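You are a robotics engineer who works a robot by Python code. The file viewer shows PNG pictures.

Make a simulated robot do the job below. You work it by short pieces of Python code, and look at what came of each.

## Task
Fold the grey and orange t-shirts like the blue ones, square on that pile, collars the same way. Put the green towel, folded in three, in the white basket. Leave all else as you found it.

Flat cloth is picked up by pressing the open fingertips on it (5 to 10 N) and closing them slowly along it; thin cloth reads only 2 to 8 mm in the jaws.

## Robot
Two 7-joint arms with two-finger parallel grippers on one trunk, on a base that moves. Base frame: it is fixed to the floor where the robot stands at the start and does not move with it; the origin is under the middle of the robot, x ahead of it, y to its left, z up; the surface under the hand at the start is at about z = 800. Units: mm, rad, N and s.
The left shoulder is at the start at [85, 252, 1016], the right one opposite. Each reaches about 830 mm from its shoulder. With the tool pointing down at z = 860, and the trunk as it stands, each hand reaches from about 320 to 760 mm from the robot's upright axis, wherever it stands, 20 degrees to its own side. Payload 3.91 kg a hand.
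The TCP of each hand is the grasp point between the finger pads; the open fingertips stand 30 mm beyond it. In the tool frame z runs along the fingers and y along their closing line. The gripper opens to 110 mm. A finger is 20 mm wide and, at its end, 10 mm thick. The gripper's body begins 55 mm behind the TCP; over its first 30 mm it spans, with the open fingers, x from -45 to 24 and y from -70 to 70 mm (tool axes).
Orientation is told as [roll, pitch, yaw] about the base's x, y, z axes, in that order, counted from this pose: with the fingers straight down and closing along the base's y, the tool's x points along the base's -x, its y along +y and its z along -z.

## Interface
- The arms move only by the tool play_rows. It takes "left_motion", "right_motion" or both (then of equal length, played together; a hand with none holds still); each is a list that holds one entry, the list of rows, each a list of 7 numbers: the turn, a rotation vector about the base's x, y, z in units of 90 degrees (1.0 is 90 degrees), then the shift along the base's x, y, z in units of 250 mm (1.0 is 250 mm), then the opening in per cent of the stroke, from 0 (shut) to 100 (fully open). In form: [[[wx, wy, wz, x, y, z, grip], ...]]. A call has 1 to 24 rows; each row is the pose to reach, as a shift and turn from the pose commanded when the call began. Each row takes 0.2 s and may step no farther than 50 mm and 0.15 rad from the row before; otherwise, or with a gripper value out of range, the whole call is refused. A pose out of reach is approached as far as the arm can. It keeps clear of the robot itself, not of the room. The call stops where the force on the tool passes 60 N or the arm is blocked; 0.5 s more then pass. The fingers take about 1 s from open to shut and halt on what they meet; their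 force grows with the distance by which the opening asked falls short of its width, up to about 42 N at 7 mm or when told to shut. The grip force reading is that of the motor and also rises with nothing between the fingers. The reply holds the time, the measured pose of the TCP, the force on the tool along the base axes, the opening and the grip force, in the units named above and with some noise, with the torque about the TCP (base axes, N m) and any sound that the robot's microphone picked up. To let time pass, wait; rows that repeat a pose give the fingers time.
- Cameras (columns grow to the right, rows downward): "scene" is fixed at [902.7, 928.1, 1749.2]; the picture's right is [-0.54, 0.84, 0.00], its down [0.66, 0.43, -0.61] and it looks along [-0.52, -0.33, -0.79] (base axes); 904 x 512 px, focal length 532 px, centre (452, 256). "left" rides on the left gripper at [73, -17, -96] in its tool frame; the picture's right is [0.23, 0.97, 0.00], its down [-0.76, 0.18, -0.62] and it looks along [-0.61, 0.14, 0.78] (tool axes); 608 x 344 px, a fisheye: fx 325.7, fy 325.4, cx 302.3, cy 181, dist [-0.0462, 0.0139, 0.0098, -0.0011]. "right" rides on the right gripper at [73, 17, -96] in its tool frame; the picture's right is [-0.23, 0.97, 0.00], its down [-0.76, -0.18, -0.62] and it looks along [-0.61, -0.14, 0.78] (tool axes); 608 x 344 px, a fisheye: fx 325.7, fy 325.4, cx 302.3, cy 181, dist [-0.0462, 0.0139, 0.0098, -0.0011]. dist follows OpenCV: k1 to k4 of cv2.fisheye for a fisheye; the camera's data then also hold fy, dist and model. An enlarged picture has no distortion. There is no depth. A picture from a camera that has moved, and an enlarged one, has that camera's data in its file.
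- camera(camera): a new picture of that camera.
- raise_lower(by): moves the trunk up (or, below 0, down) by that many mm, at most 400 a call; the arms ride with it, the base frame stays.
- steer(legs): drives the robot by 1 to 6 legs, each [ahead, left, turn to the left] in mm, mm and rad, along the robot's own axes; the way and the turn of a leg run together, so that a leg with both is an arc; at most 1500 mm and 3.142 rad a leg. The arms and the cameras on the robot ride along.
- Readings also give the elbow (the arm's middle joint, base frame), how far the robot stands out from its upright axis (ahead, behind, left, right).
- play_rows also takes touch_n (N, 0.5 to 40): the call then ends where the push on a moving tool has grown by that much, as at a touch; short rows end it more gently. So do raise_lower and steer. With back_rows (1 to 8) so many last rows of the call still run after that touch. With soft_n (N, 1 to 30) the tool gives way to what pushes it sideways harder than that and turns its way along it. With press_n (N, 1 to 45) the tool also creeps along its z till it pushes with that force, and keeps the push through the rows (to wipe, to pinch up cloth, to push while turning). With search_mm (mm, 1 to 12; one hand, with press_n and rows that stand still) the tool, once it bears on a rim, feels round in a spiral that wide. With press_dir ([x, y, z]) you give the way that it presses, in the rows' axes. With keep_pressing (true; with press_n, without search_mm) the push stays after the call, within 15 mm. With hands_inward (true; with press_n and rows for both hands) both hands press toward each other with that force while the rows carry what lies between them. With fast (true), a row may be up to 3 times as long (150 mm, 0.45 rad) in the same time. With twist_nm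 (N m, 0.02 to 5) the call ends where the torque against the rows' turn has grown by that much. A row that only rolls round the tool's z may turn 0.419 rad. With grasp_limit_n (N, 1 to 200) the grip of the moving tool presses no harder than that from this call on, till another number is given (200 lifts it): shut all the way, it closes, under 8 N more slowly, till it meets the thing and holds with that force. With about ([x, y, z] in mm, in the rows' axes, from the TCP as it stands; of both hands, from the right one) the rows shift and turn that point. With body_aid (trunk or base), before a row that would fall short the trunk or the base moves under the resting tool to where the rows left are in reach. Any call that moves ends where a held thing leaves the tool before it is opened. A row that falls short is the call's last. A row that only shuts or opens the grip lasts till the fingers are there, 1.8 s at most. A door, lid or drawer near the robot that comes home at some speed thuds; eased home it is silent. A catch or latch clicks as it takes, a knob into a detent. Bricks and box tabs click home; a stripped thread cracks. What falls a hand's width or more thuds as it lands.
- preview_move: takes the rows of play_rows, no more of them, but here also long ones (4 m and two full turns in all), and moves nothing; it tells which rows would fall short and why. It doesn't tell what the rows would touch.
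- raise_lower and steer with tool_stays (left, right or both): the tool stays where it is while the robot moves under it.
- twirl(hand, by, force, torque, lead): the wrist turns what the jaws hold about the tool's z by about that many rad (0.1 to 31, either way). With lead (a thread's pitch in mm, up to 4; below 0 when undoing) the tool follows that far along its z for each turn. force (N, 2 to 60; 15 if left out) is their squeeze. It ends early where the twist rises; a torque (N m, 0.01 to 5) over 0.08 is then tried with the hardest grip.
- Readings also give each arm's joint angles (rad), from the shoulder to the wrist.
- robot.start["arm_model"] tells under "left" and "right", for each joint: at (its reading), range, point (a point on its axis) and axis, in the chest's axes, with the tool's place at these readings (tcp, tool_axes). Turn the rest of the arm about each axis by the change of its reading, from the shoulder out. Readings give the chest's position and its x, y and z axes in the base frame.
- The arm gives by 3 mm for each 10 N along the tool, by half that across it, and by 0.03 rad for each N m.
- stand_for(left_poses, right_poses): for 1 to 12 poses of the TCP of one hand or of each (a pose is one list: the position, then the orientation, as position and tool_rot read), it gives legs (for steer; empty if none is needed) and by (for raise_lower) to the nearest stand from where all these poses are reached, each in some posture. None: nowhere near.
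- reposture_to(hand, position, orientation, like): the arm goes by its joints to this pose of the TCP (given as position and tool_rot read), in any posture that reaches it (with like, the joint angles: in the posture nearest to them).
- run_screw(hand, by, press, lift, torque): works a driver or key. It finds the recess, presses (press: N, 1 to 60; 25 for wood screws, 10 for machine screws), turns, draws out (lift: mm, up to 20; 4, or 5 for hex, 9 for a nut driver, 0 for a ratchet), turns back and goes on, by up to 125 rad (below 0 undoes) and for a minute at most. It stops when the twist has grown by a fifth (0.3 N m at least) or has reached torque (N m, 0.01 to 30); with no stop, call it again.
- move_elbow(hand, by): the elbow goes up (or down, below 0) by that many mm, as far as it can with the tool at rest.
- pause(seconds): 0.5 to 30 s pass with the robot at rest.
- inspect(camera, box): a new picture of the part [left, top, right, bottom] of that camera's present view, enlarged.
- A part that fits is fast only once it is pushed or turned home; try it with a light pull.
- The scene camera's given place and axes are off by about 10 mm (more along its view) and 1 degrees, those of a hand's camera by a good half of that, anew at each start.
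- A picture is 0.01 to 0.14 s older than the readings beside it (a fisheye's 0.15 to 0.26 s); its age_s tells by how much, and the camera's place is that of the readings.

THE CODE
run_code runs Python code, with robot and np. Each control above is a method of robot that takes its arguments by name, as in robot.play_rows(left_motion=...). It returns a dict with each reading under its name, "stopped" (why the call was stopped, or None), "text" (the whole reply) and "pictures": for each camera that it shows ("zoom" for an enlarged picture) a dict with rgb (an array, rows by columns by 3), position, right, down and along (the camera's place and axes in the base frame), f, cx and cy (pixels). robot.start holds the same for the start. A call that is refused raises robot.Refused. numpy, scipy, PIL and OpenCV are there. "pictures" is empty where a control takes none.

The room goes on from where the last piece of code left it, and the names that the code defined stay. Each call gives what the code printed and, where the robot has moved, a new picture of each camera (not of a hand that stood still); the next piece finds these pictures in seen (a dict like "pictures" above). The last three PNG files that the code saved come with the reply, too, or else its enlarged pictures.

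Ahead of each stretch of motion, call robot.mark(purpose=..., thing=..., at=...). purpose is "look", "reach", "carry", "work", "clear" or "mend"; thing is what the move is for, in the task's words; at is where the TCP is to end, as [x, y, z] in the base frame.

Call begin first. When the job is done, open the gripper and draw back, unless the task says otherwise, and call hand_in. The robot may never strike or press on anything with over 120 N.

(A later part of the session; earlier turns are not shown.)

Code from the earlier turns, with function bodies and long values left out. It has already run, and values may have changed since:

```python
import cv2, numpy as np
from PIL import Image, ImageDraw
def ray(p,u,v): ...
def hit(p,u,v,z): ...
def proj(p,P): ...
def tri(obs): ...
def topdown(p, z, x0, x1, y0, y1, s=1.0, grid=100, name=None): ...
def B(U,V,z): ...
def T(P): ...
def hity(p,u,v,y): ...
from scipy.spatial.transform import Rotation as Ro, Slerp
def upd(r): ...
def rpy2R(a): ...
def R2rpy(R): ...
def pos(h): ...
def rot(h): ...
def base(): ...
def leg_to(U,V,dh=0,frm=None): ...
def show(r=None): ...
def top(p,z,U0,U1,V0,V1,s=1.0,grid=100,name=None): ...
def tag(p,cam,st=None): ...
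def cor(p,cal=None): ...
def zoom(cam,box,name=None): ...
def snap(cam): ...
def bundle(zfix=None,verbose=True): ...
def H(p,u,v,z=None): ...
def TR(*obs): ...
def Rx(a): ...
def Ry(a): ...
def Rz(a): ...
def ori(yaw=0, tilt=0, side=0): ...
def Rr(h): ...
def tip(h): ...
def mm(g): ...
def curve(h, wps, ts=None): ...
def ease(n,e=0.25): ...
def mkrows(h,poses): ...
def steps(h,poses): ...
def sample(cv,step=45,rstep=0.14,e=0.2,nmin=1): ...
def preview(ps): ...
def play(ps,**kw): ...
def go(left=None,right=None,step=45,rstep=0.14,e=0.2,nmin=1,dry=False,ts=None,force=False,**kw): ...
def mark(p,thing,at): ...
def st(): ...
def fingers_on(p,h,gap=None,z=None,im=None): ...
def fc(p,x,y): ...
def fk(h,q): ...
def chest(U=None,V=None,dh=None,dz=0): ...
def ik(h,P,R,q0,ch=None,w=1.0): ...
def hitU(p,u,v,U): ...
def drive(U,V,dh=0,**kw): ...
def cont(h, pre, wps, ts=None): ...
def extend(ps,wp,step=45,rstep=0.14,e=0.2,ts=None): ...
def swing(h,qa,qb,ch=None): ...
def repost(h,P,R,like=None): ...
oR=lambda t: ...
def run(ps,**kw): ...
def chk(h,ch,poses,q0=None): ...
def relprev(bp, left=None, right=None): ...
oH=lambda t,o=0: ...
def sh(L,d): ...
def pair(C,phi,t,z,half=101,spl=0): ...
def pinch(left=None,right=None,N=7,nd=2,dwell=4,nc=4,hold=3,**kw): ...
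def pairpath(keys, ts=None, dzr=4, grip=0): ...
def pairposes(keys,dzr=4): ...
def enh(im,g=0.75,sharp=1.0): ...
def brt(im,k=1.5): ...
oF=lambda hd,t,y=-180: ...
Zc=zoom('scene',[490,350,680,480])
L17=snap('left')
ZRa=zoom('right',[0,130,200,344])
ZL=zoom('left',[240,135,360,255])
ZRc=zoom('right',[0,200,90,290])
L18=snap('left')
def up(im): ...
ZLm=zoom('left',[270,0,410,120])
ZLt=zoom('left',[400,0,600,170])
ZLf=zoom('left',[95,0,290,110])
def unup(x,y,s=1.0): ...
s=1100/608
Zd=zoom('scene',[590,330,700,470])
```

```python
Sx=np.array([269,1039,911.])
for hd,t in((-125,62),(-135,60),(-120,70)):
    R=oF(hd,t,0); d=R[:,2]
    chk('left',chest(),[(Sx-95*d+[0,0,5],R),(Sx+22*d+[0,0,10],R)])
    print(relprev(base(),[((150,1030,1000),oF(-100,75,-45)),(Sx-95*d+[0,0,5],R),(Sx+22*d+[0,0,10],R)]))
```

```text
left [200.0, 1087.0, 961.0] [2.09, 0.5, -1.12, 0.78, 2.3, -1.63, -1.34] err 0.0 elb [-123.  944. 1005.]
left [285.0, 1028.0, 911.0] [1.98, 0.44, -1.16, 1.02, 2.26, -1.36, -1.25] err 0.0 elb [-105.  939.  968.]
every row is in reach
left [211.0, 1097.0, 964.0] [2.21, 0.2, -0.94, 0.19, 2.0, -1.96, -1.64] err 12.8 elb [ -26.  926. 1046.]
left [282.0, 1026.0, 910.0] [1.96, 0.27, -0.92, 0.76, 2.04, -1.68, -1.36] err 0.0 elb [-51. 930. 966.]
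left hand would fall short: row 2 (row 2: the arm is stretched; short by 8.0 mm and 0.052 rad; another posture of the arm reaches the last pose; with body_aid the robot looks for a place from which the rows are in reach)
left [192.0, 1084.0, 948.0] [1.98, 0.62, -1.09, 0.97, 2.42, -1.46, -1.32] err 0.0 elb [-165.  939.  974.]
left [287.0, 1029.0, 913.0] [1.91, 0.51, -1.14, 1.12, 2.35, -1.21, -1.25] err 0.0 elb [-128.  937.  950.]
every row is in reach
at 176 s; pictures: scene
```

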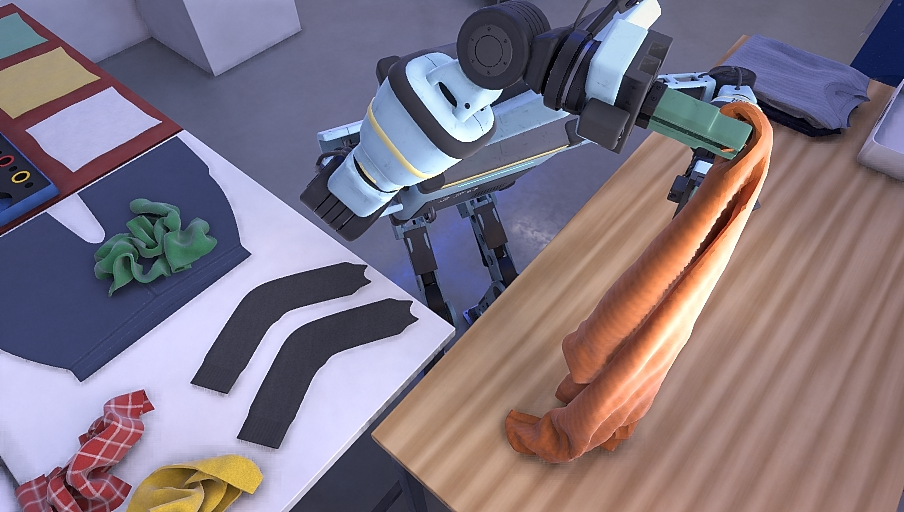

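```python
Rg=oF(-125,64,0); d=Rg[:,2]
mark('reach','orange t-shirt',tuple(Sx-8*d))
r=go(left=[((150,1030,1005),oF(-100,75,-45),mm(70)),(Sx-80*d+[0,0,8],Rg,mm(64))])
st()
L19=snap('left'); ZLs=zoom('left',[180,0,430,220])
im=fingers_on(ZLs,'left',im=enh(brt(ZLs['rgb'],1.4))); uv=proj(cor(ZLs),B(*Sx)); cv2.circle(im,tuple(int(a) for a in uv),6,(0,255,0),2)
Image.fromarray(im).resize((1000,1000),Image.BICUBIC).save('z1.png')
```

```text
NOTE ["left joints allow a turn about the tool's z of: [1.745, -4.538]"]
left tip [ 210.3 1079.4  954.2] z [0.74, -0.51, -0.44] y [0.57, 0.82, -0.0] F [-0.3  0.2  0.6] gap 64.4 gf 0.1 q [2.14, 0.53, -1.32, 0.83, 2.5, -1.53, -1.39] elb [-131.  944. 1013.]
right tip [ 365.3  985.  1447.4] z [-0.17, 0.98, -0.09] y [0.33, 0.14, 0.93] F [-0.   0.9 -2.6] gap 4.7 gf 27.5 q [2.82, 0.26, -1.03, 1.0, -1.8, 1.04, -0.88] elb [ 490.  599. 1225.]
base [ 62.2 428.7 -25.1] chest [  90.6  487.8 1028.8] t 179.6 trunk [-278.0, 237.0]
at 180 s; pictures: scene, left, z1.png
```

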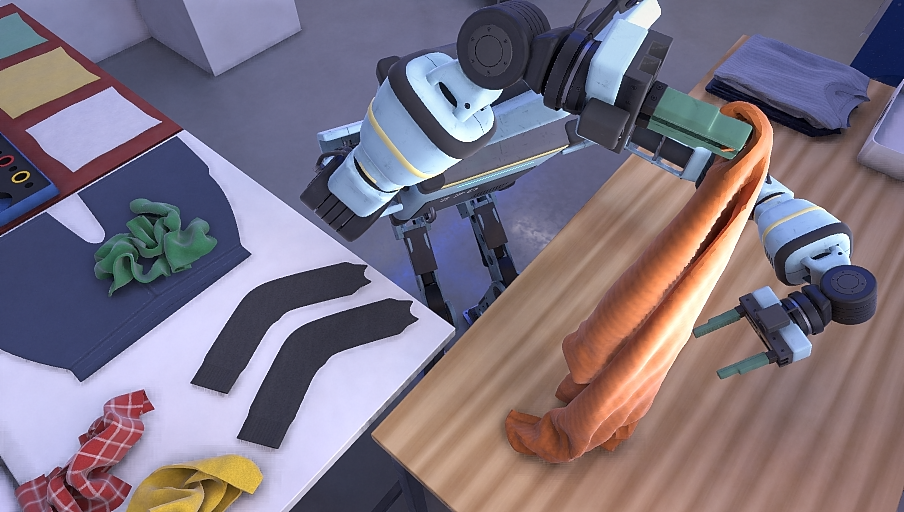

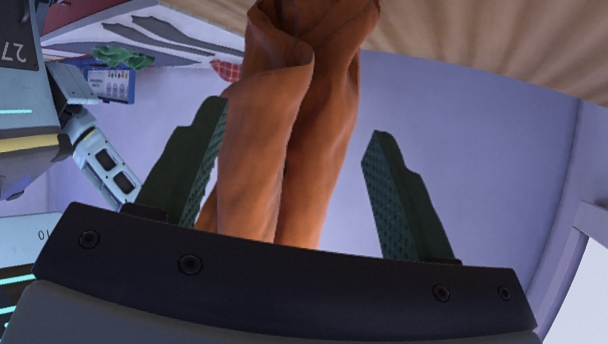

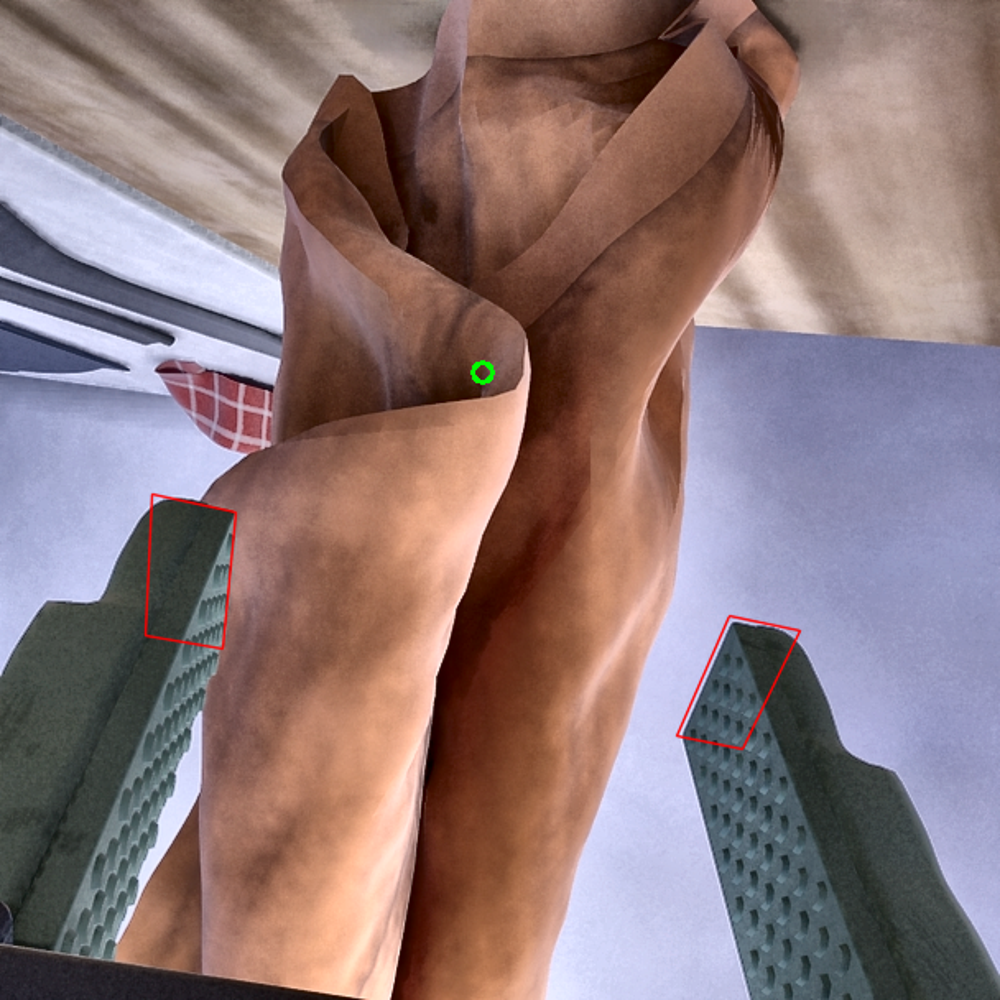

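```python
Pg=np.array([290,1029,912.]); P0=tip('left')
ps={'left':[(P0+(Pg-P0)*s,Rg,mm(60)) for s in(0.2,0.5,0.8,0.95,1.0)]+[(Pg,Rg,mm(30)),(Pg,Rg,0),(Pg,Rg,0)]}
r=run(ps); st()
ZLs=zoom('left',[180,0,430,220]); Image.fromarray(enh(brt(ZLs['rgb'],1.4))).save('z1.png')
```

```text
NOTE ["left joints allow a turn about the tool's z of: [1.745, -4.538]"]
left tip [ 290.4 1029.4  911.6] z [0.74, -0.52, -0.44] y [0.58, 0.82, 0.0] F [-0.4  0.2  0.4] gap 3.6 gf 42.0 q [2.04, 0.44, -1.3, 0.98, 2.42, -1.32, -1.32] elb [-103.  941.  982.]
right tip [ 365.2  985.  1447.4] z [-0.17, 0.98, -0.09] y [0.33, 0.14, 0.93] F [ 0.1  0.8 -2.8] gap 4.7 gf 27.4 q [2.82, 0.26, -1.03, 1.0, -1.8, 1.04, -0.88] elb [ 490.  599. 1225.]
base [ 62.2 428.7 -25.1] chest [  90.6  487.6 1028.8] t 183.1 trunk [-278.0, 237.0]
at 183 s; pictures: scene, left, z1.png
```

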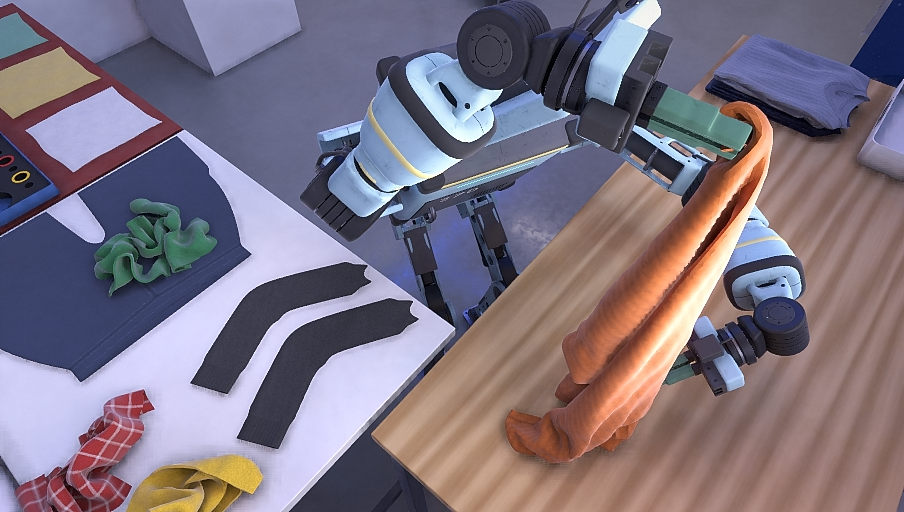

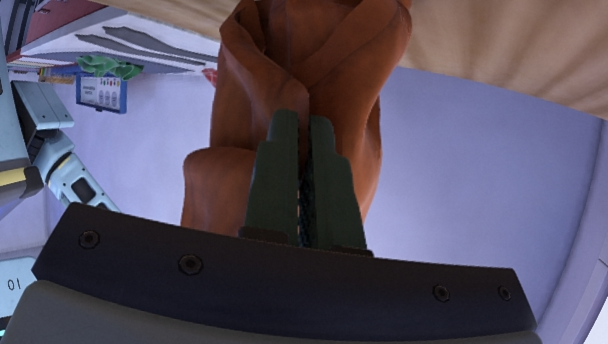

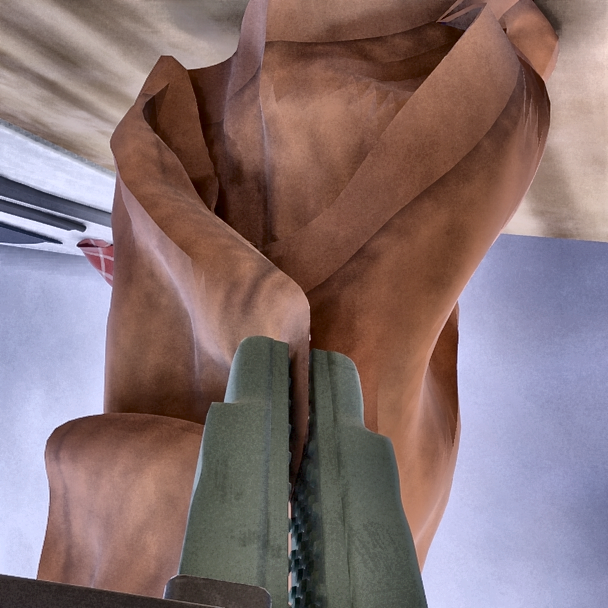

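```python
def rel(a,l,z,b=None):
    b=base() if b is None else b; return np.array([b[0],b[1],0])+Rz(b[2])@np.array([-l,a,z],float)
hd=base()[2]
Rl1=oF(hd,65,-90); Rr1=oF(hd,70,-90)
sl=Slerp([0,1],Ro.from_matrix(np.array([Rr('left'),Rl1]))); sr=Slerp([0,1],Ro.from_matrix(np.array([Rr('right'),Rr1])))
Lw=[];Rw=[]
for s,al,zc,ah,lc in((0.25,28,1205,625,25),(0.5,50,1260,615,20),(0.75,72,1330,605,8),(1,90,1390,600,0)):
    dl=268*np.sin(np.radians(al)); dz=268*np.cos(np.radians(al))
    Lw.append((rel(ah,lc+dl,zc-dz),sl(s).as_matrix())); Rw.append((rel(ah,lc-dl,zc+dz),sr(s).as_matrix()))
mark('work','orange t-shirt',tuple(Lw[-1][0]))
r=go(left=Lw,right=Rw,ts=[0,1,2,3,4],step=40)
st()
Z=zoom('scene',[380,0,860,480],'z1.png')
```

```text
NOTE ["left joints allow a turn about the tool's z of: [1.92, -4.363]", "right joints allow a turn about the tool's z of: [4.363, -1.92]"]
left tip [  73.9 1086.1 1390.3] z [0.38, 0.82, -0.43] y [0.18, 0.39, 0.9] F [-0.2 -0.2 -0.5] gap 3.6 gf 41.7 q [2.87, 0.53, -1.03, 1.18, 1.1, -1.7, -1.05] elb [-168.  872. 1221.]
right tip [ 559.5  858.4 1390.3] z [0.4, 0.85, -0.34] y [0.14, 0.31, 0.94] F [-0.3  0.2 -1.2] gap 4.7 gf 27.3 q [2.8, 0.56, -0.96, 1.31, -2.12, 1.66, -1.01] elb [ 565.  536. 1203.]
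base [ 62.1 428.7 -25.1] chest [  90.4  487.6 1028.8] t 187.9 trunk [-278.0, 237.0]
at 188 s; pictures: scene, right, left, z1.png
```

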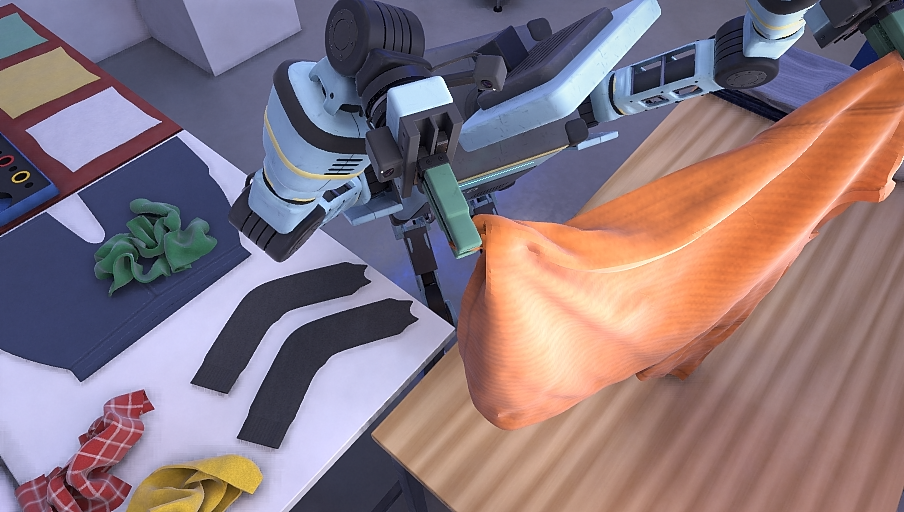

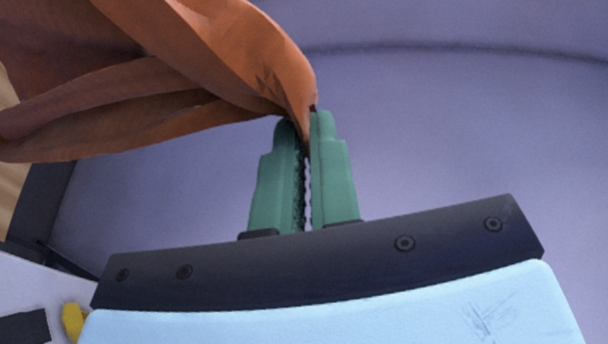

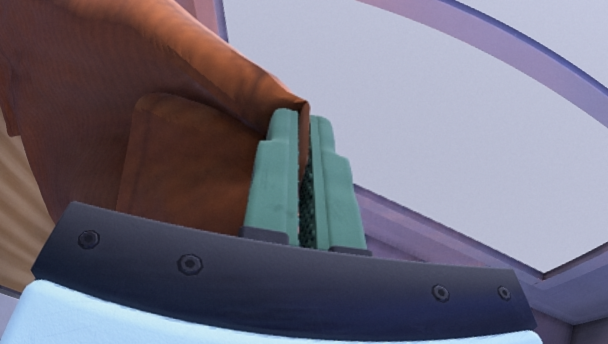

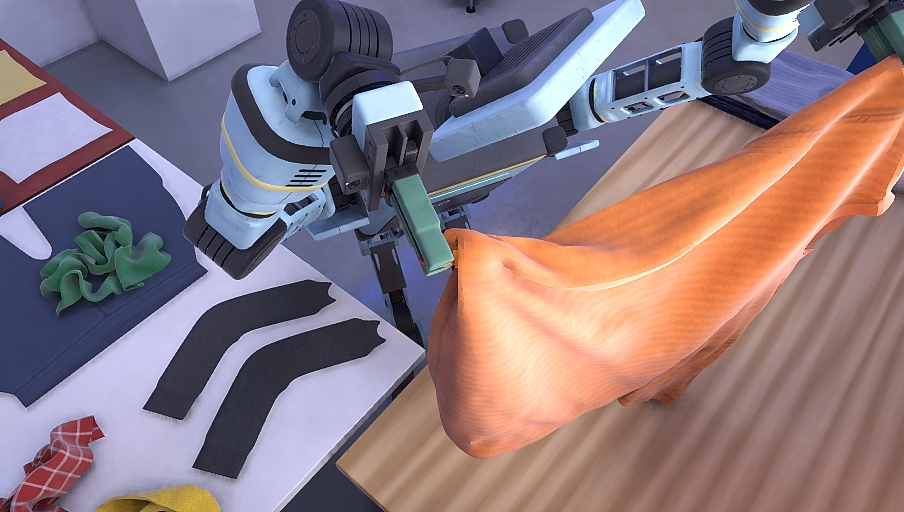

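```python
u=tip('right')-tip('left'); u[2]=0; u/=np.linalg.norm(u)
ps={h:[(tip(h)+sg*u*x,Rr(h),0) for x in(5,10,14,18,21,24,27,30,33,36,39,42,45)] for h,sg in(('left',-1),('right',1))}
r=run(ps,touch_n=2.0); st(); print(np.linalg.norm(tip('right')-tip('left')))
Z=zoom('scene',[420,0,904,460],'z1.png')
```

```text
NOTE ["left joints allow a turn about the tool's z of: [1.92, -4.538]", "right joints allow a turn about the tool's z of: [4.363, -1.92]", "stopped in row 12 (right hand): the force on the tool changed by as much as was asked; the commanded pose now lies on the row's line, as far along as the tool got"]
STOPPED stopped in row 12 (right hand): the force on the tool changed by as much as was asked; the commanded pose now lies on the row's line, as far along as the tool got
left tip [  42.4 1100.  1390.1] z [0.38, 0.82, -0.42] y [0.18, 0.39, 0.91] F [ 1.2 -0.8 -0.3] gap 3.6 gf 42.7 q [2.86, 0.58, -1.01, 1.17, 1.11, -1.69, -1.11] elb [-185.  875. 1214.]
right tip [ 592.3  843.7 1389.9] z [0.4, 0.85, -0.34] y [0.14, 0.31, 0.94] F [-1.6  0.8 -0.9] gap 4.7 gf 27.8 q [2.79, 0.62, -0.94, 1.29, -2.1, 1.64, -1.08] elb [ 578.  523. 1196.]
base [ 62.2 428.7 -25.1] chest [  90.6  487.6 1028.7] t 191.9 trunk [-277.0, 237.0]
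606.6756692473922
at 192 s; pictures: scene, right, left, z1.png
```

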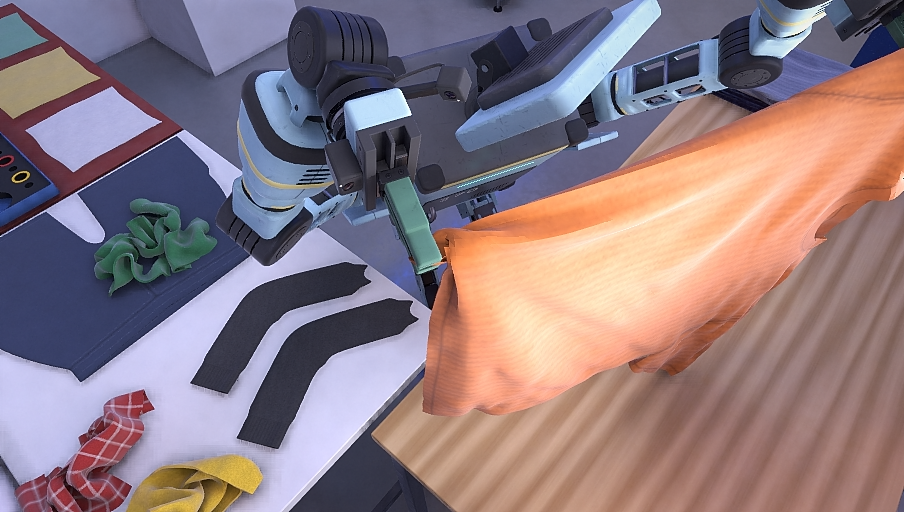

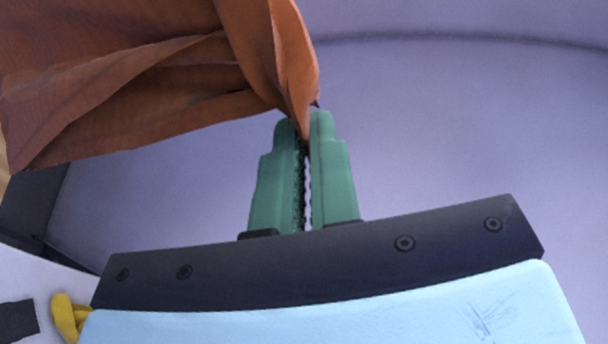

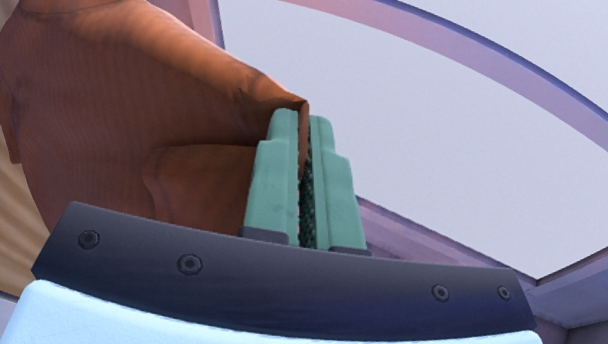

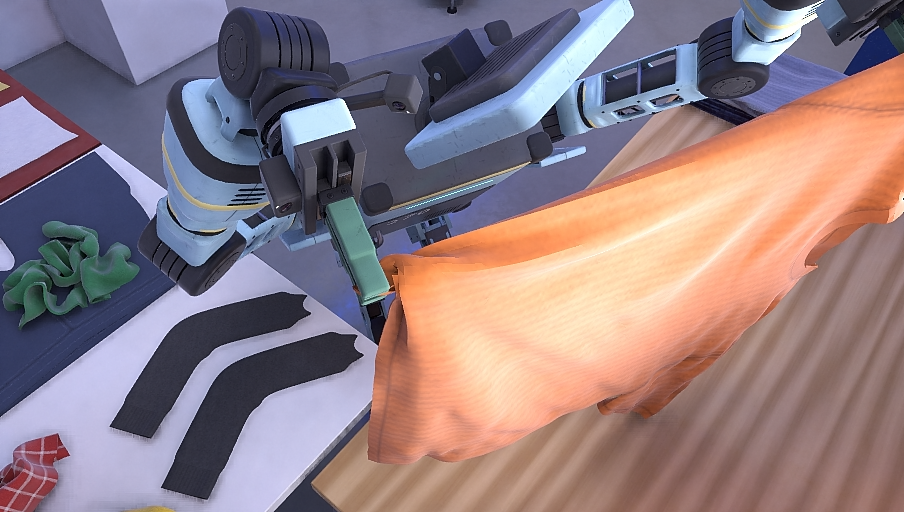

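```python
mark('carry','orange t-shirt',(-165,1280,870))
r=drive(-165,50,0); st()
Z=zoom('scene',[480,0,840,330],'z1.png')
```

```text
left tip [-472.9  645.  1390.5] z [-0.01, 0.91, -0.42] y [-0.0, 0.42, 0.91] F [ 1.6 -0.3 -0.5] gap 3.6 gf 42.1 q [2.86, 0.59, -1.01, 1.17, 1.11, -1.69, -1.12] elb [-581.  343. 1214.]
right tip [ 134.3  651.2 1390.5] z [-0.01, 0.94, -0.34] y [-0.01, 0.34, 0.94] F [-1.9  0.1 -1.2] gap 4.7 gf 27.0 q [2.79, 0.62, -0.94, 1.29, -2.1, 1.64, -1.08] elb [ 260.  356. 1196.]
base [-166.5   46.4    0.2] chest [-164.1  113.7 1029. ] t 195.2 trunk [-277.0, 237.0]
at 195 s; pictures: scene, right, left, z1.png
```

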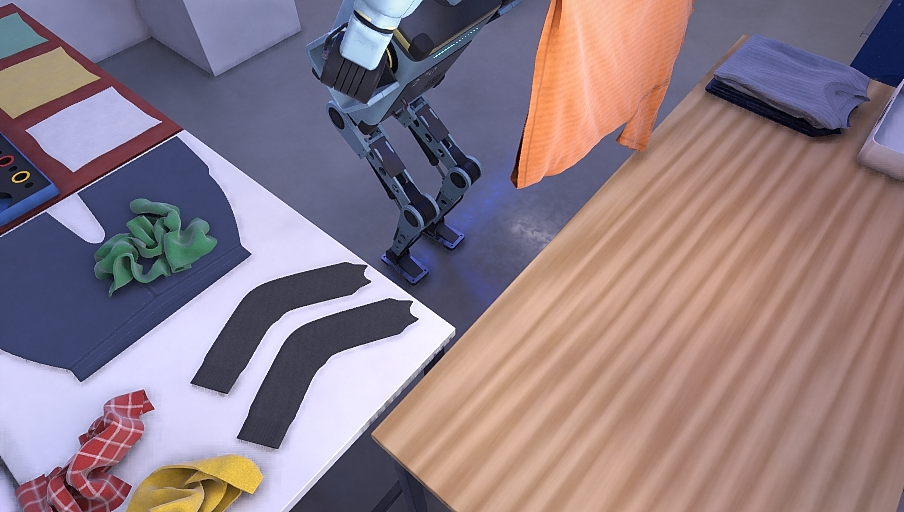

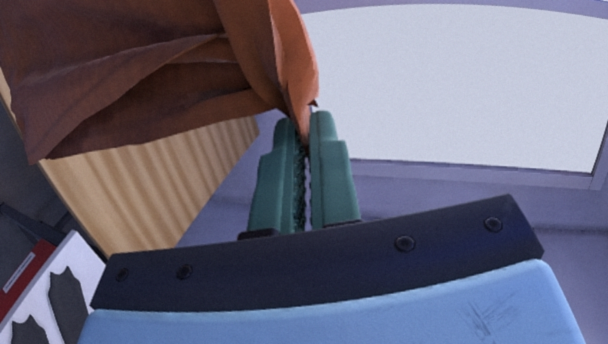

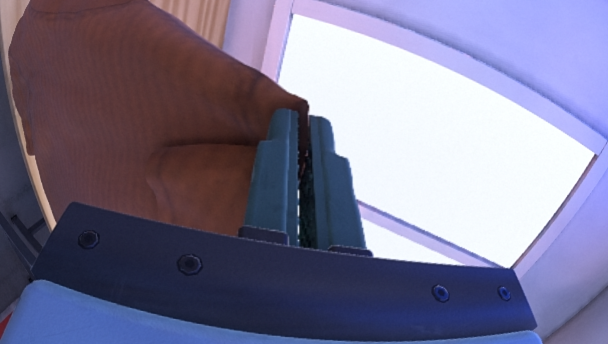

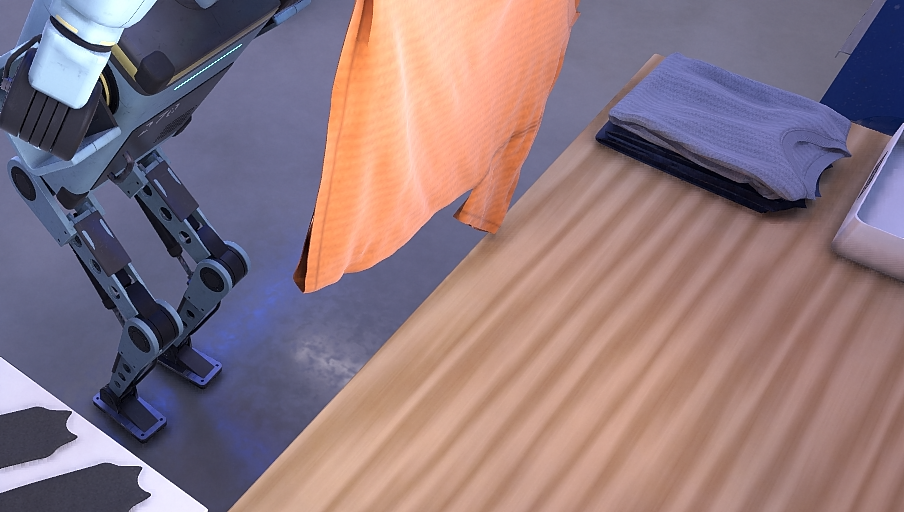

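```python
def both(keys,UL=-470,UR=134,dV=4,**kw):
    return go(left=[((UL,V,z),oF(0,t,-90)) for V,z,t in keys],right=[((UR,V+dV,z+3),oF(0,t,-90)) for V,z,t in keys],**kw)
r=both([(632,1300,62),(640,1150,55),(700,980,45),(770,890,38),(825,858,34)],step=45)
st()
Z=zoom('scene',[520,100,840,360],'z1.png')
```

```text
NOTE ["left joints allow a turn about the tool's z of: [1.92, -5.061]", "right joints allow a turn about the tool's z of: [4.363, -1.92]"]
left tip [-469.8  825.   857.9] z [-0.0, 0.57, -0.82] y [0.0, 0.82, 0.57] F [ 0.9 -0.7  0. ] gap 3.6 gf 42.1 q [2.05, 0.6, -1.24, 1.11, 1.08, -1.22, -1.08] elb [-582.  417.  990.]
right tip [133.3 828.7 861.1] z [-0.0, 0.56, -0.83] y [-0.0, 0.83, 0.56] F [-1.2 -1.1 -0.4] gap 4.3 gf 27.4 q [2.03, 0.58, -1.19, 1.1, -2.09, 1.25, -1.08] elb [246. 425. 987.]
base [-166.6   46.2    0.2] chest [-164.1  113.5 1029.3] t 202.4 trunk [-277.0, 237.0]
at 202 s; pictures: scene, right, left, z1.png
```

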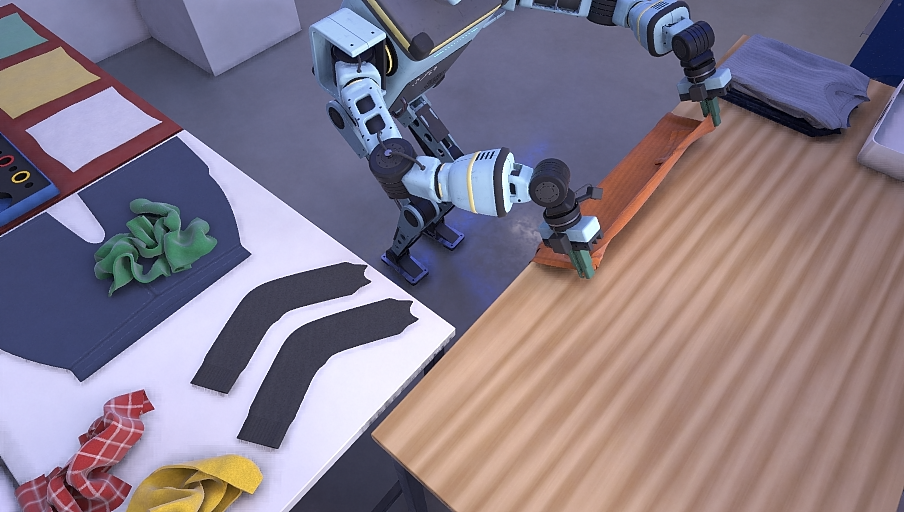

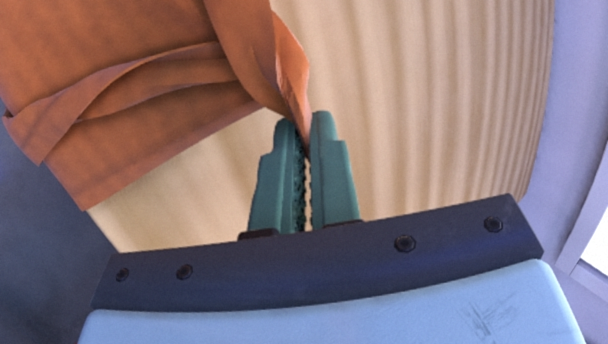

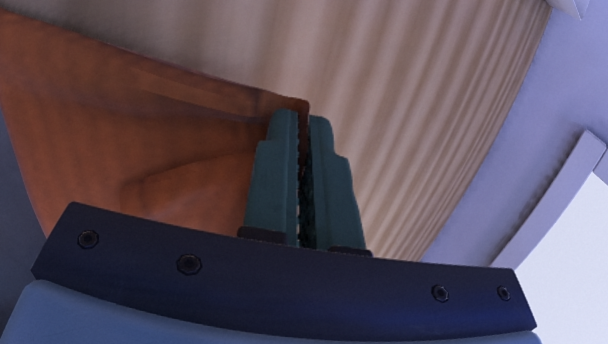

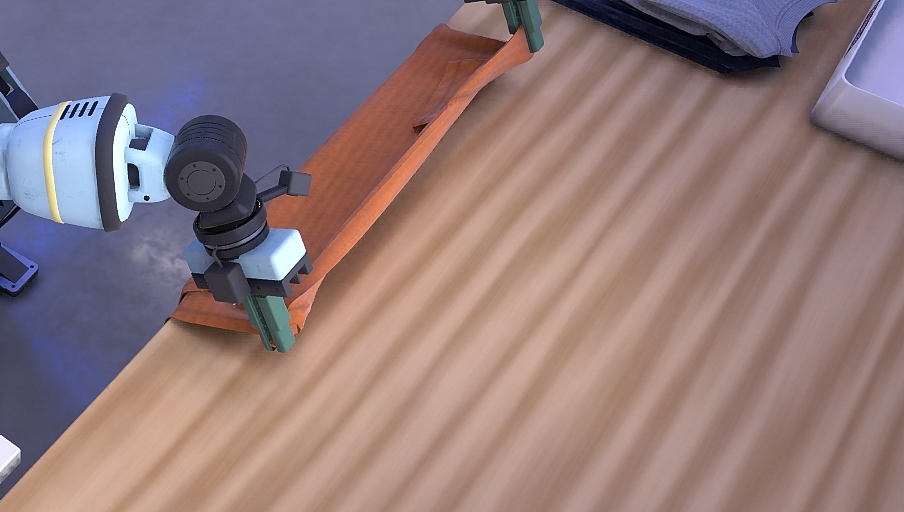

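```python
r=drive(-166,490,0); st()
Z2=zoom('scene',[540,110,904,440],'z1.png')
top(cor(Z2),803,-650,250,650,1400,1.3,50,name='t1.png')
```

```text
left tip [-461.5 1267.1  858.4] z [0.01, 0.57, -0.82] y [0.01, 0.82, 0.57] F [ 0.3 -0.2  0. ] gap 3.6 gf 42.3 q [2.05, 0.6, -1.24, 1.12, 1.08, -1.22, -1.08] elb [-577.  860.  990.]
right tip [ 142.  1264.5  862. ] z [0.0, 0.56, -0.83] y [0.01, 0.83, 0.56] F [-1.  -0.8 -0.2] gap 4.3 gf 27.2 q [2.04, 0.58, -1.19, 1.1, -2.09, 1.25, -1.08] elb [251. 860. 987.]
base [-165.3  485.3   -0. ] chest [-162.8  552.3 1029.4] t 206.6 trunk [-278.0, 236.0]
at 207 s; pictures: scene, right, left, z1.png, t1.png
```

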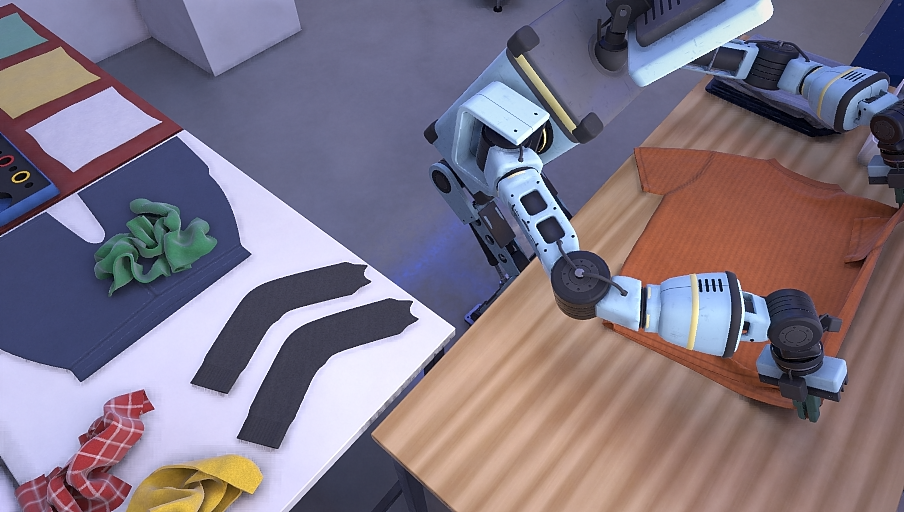

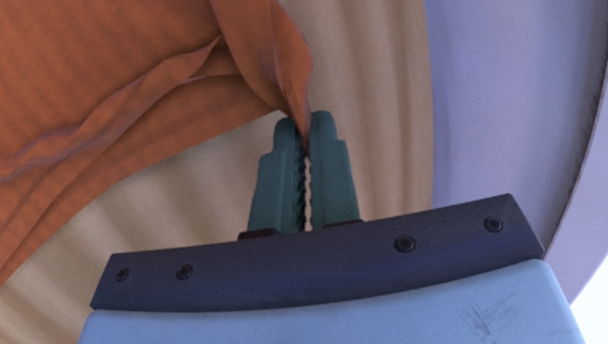

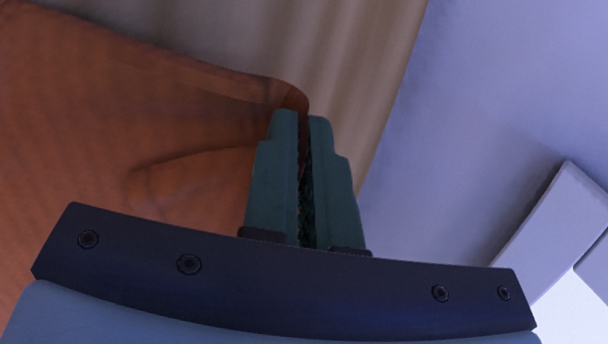

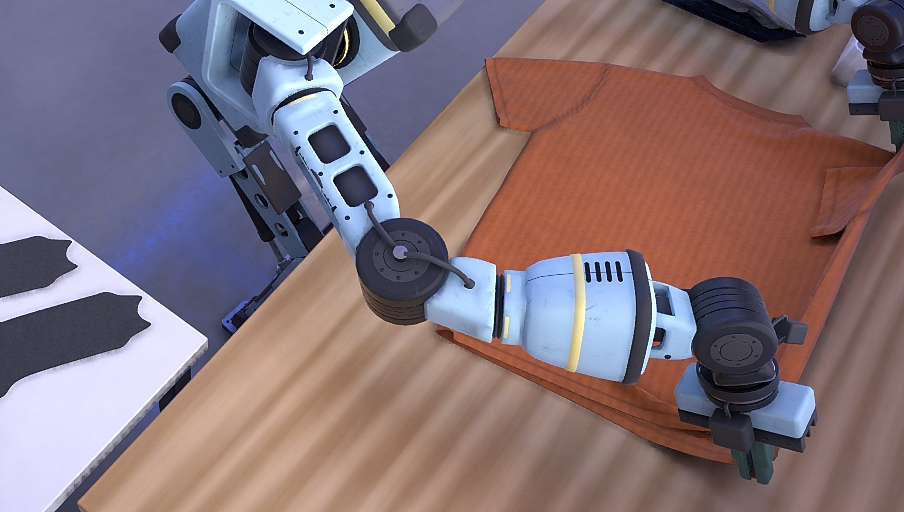

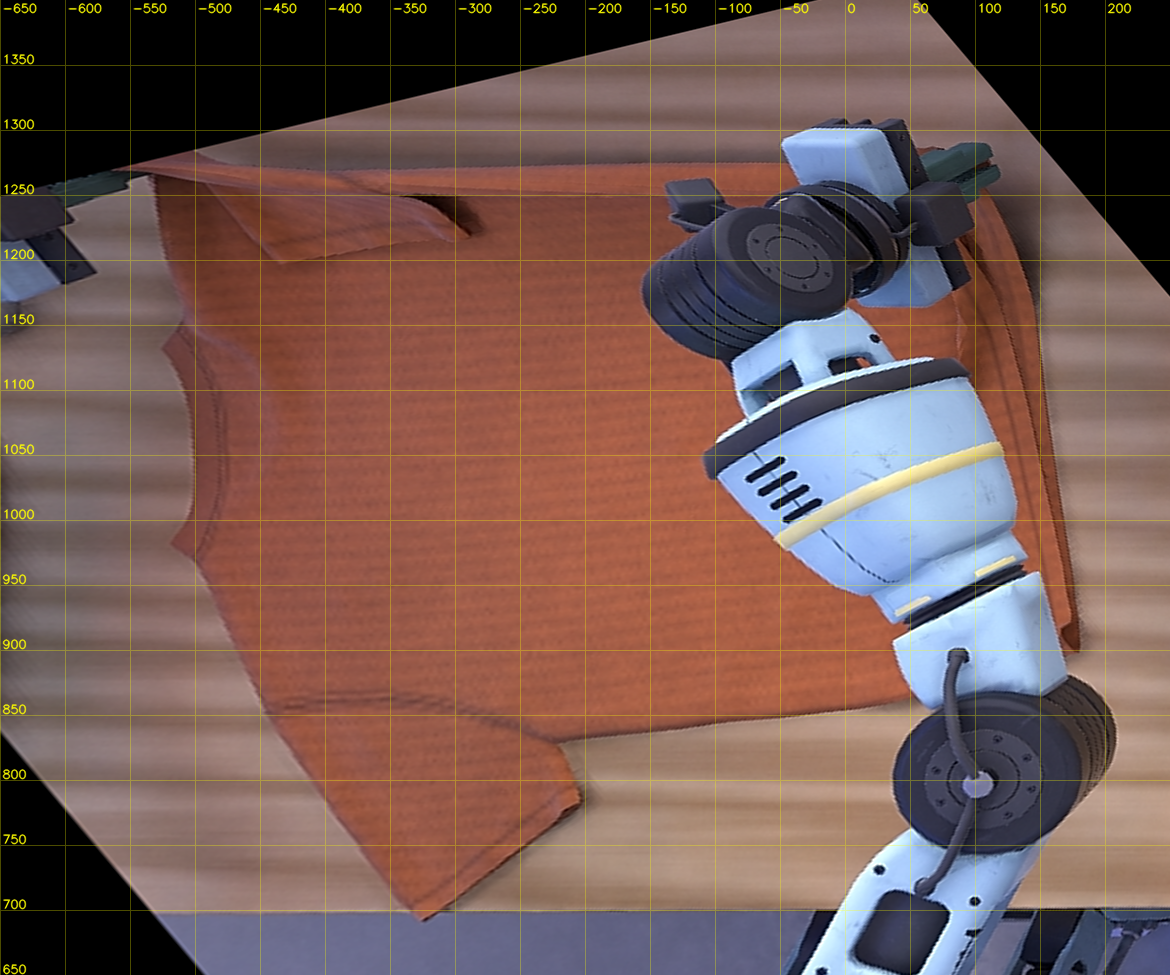

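```python
mark('work','orange t-shirt',(-458,1125,845))
r=go(left=[((-461,1235,872),oF(0,34,-90)),((-460,1198,876),oF(0,36,-90)),((-459,1168,858),oF(0,39,-90)),((-458,1146,832),oF(0,42,-90))],
     right=[((141,1256,860),oF(0,34,-90)),((141,1240,858),oF(0,36,-90)),((140,1222,848),oF(0,39,-90)),((140,1205,832),oF(0,42,-90))],ts=[0,1,2,3,4],step=20)
st()
Z2=zoom('scene',[540,110,904,440],'z1.png')
top(cor(Z2),806,-650,250,650,1400,1.3,50,name='t1.png')
```

```text
NOTE ["left joints allow a turn about the tool's z of: [2.618, -5.061]", "right joints allow a turn about the tool's z of: [4.363, -2.443]"]
left tip [-458.2 1147.   831.7] z [-0.0, 0.67, -0.75] y [-0.0, 0.75, 0.67] F [0.5 0.4 0.2] gap 3.6 gf 42.4 q [1.88, 0.96, -1.25, 1.85, 0.86, -1.22, -0.64] elb [-670.  780.  964.]
right tip [ 139.8 1206.   831.7] z [0.0, 0.67, -0.75] y [-0.0, 0.75, 0.67] F [-0.3 -0.3 -0.2] gap 4.3 gf 27.5 q [1.88, 0.82, -1.2, 1.58, -2.26, 1.17, -0.8] elb [314. 809. 956.]
base [-165.3  485.8   -0. ] chest [-162.8  553.3 1029.7] t 209.2 trunk [-278.0, 236.0]
at 209 s; pictures: scene, right, left, z1.png, t1.png
```

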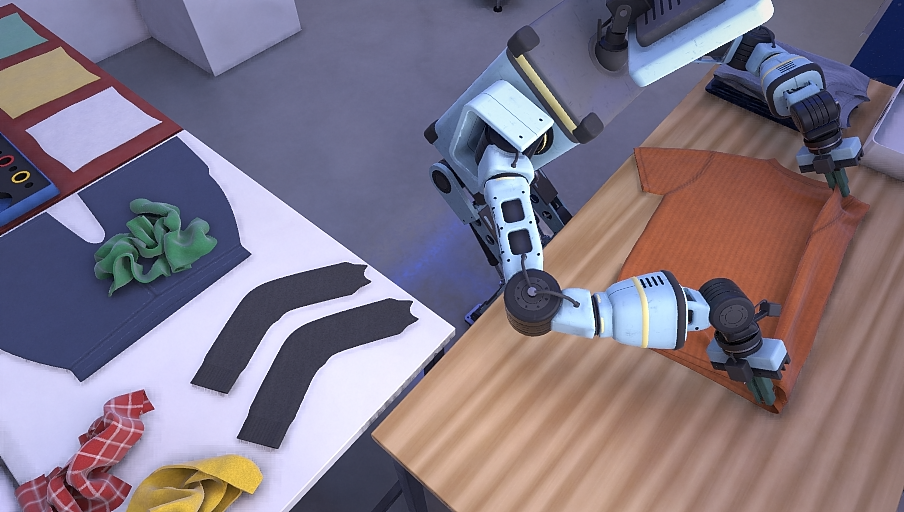

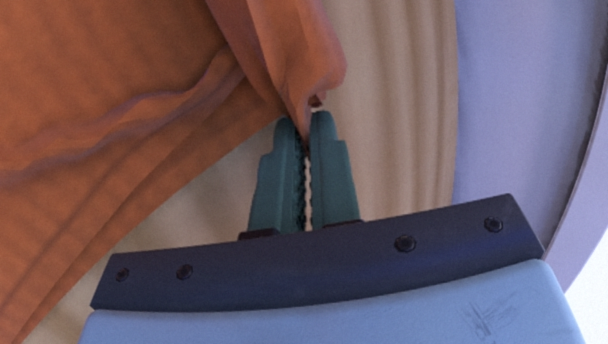

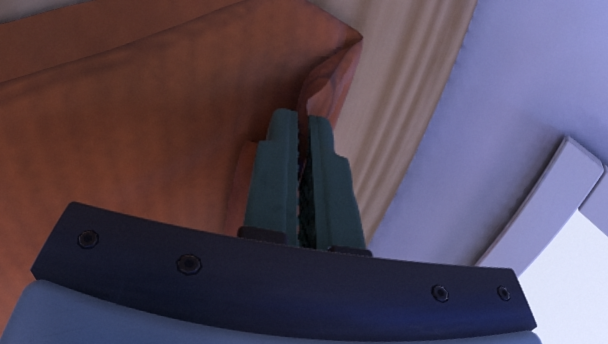

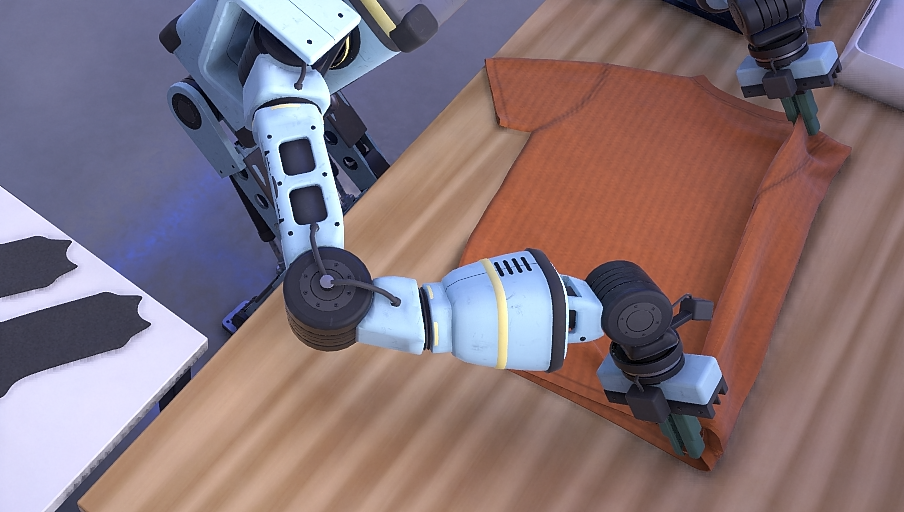

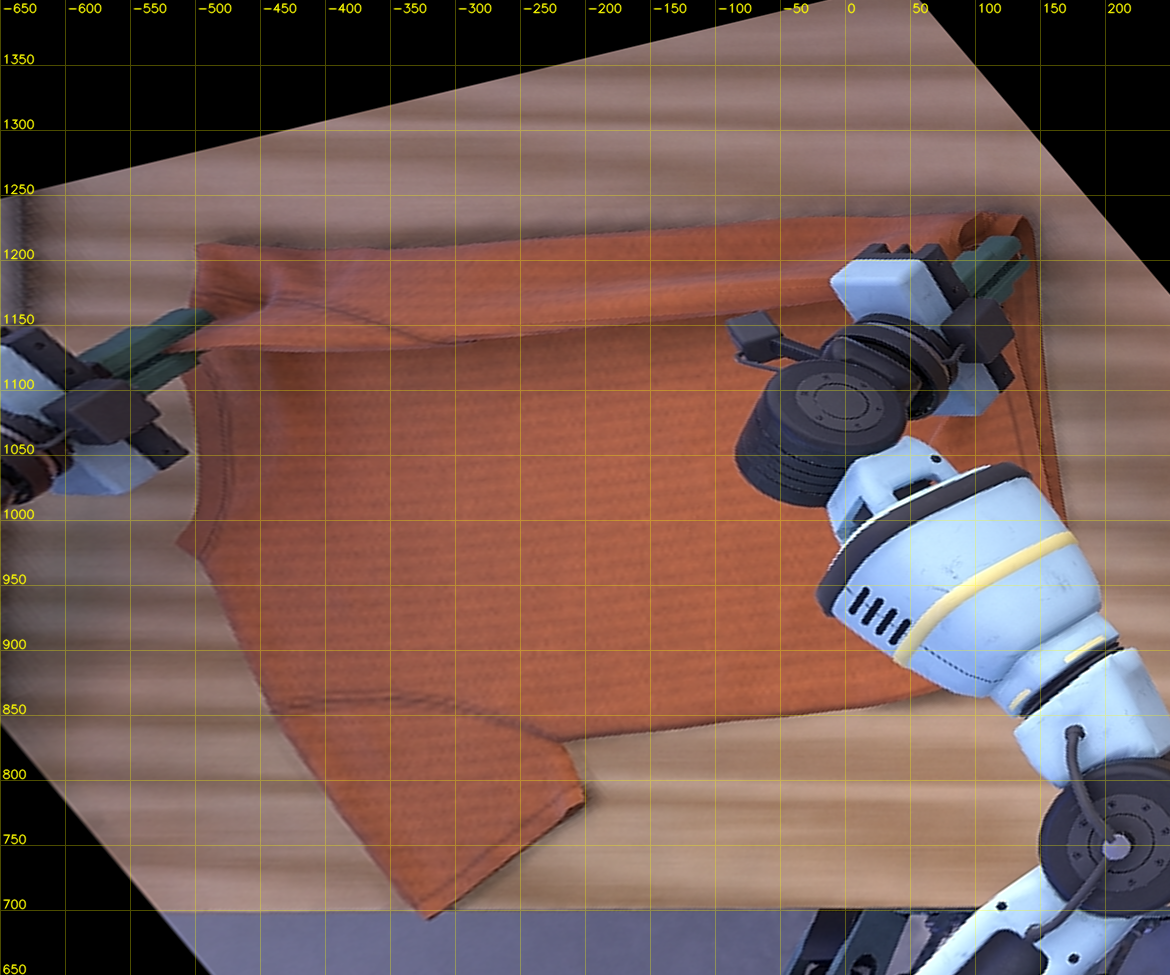

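```python
mark('clear','orange t-shirt',(-380,950,960))
R42=oF(0,42,-90)
ps={'left':[(np.array(p,float),R42,g) for p,g in(((-458,1137,827),0),((-458,1128,823),0),((-458,1126,826),mm(16)),((-458,1121,831),mm(26)),((-458,1106,843),mm(28)))],
    'right':[(np.array(p,float),R42,g) for p,g in(((140,1201,828),0),((140,1197,825),0),((140,1195,828),mm(16)),((140,1190,832),mm(26)),((140,1175,844),mm(28)))]}
q=extend(ps,dict(left=[((-445,1060,890),oF(0,30,-90)),((-400,930,950),oF(0,0,-90),mm(32))],right=[((140,1130,890),oF(0,30,-90)),((205,1010,985),oF(0,0,-160),mm(32))]))
r=run(q); st()
Z2=zoom('scene',[540,110,904,440],'z1.png')
top(cor(Z2),806,-650,250,650,1400,1.3,50,name='t1.png')
```

```text
NOTE ["left joints allow a turn about the tool's z of: [2.618, -3.491]", "right joints allow a turn about the tool's z of: [2.618, -3.316]"]
left tip [-400.   929.6  949.8] z [0.0, 0.01, -1.0] y [0.0, 1.0, 0.01] F [-0.5  0.3  0.4] gap 31.7 gf 0.2 q [2.45, 0.92, -1.42, 2.03, 1.89, -1.82, -0.4] elb [-661.  787. 1084.]
right tip [ 205.5 1009.7  984.6] z [0.0, 0.0, -1.0] y [0.94, 0.34, 0.0] F [ 0.2 -0.3 -0.3] gap 32.0 gf 0.0 q [2.52, 0.99, -1.5, 1.59, -1.36, 1.92, 0.29] elb [ 352.  762. 1091.]
base [-165.3  485.8   -0. ] chest [-162.8  553.3 1029.9] t 214.2 trunk [-278.0, 236.0]
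at 214 s; pictures: scene, right, left, z1.png, t1.png
```

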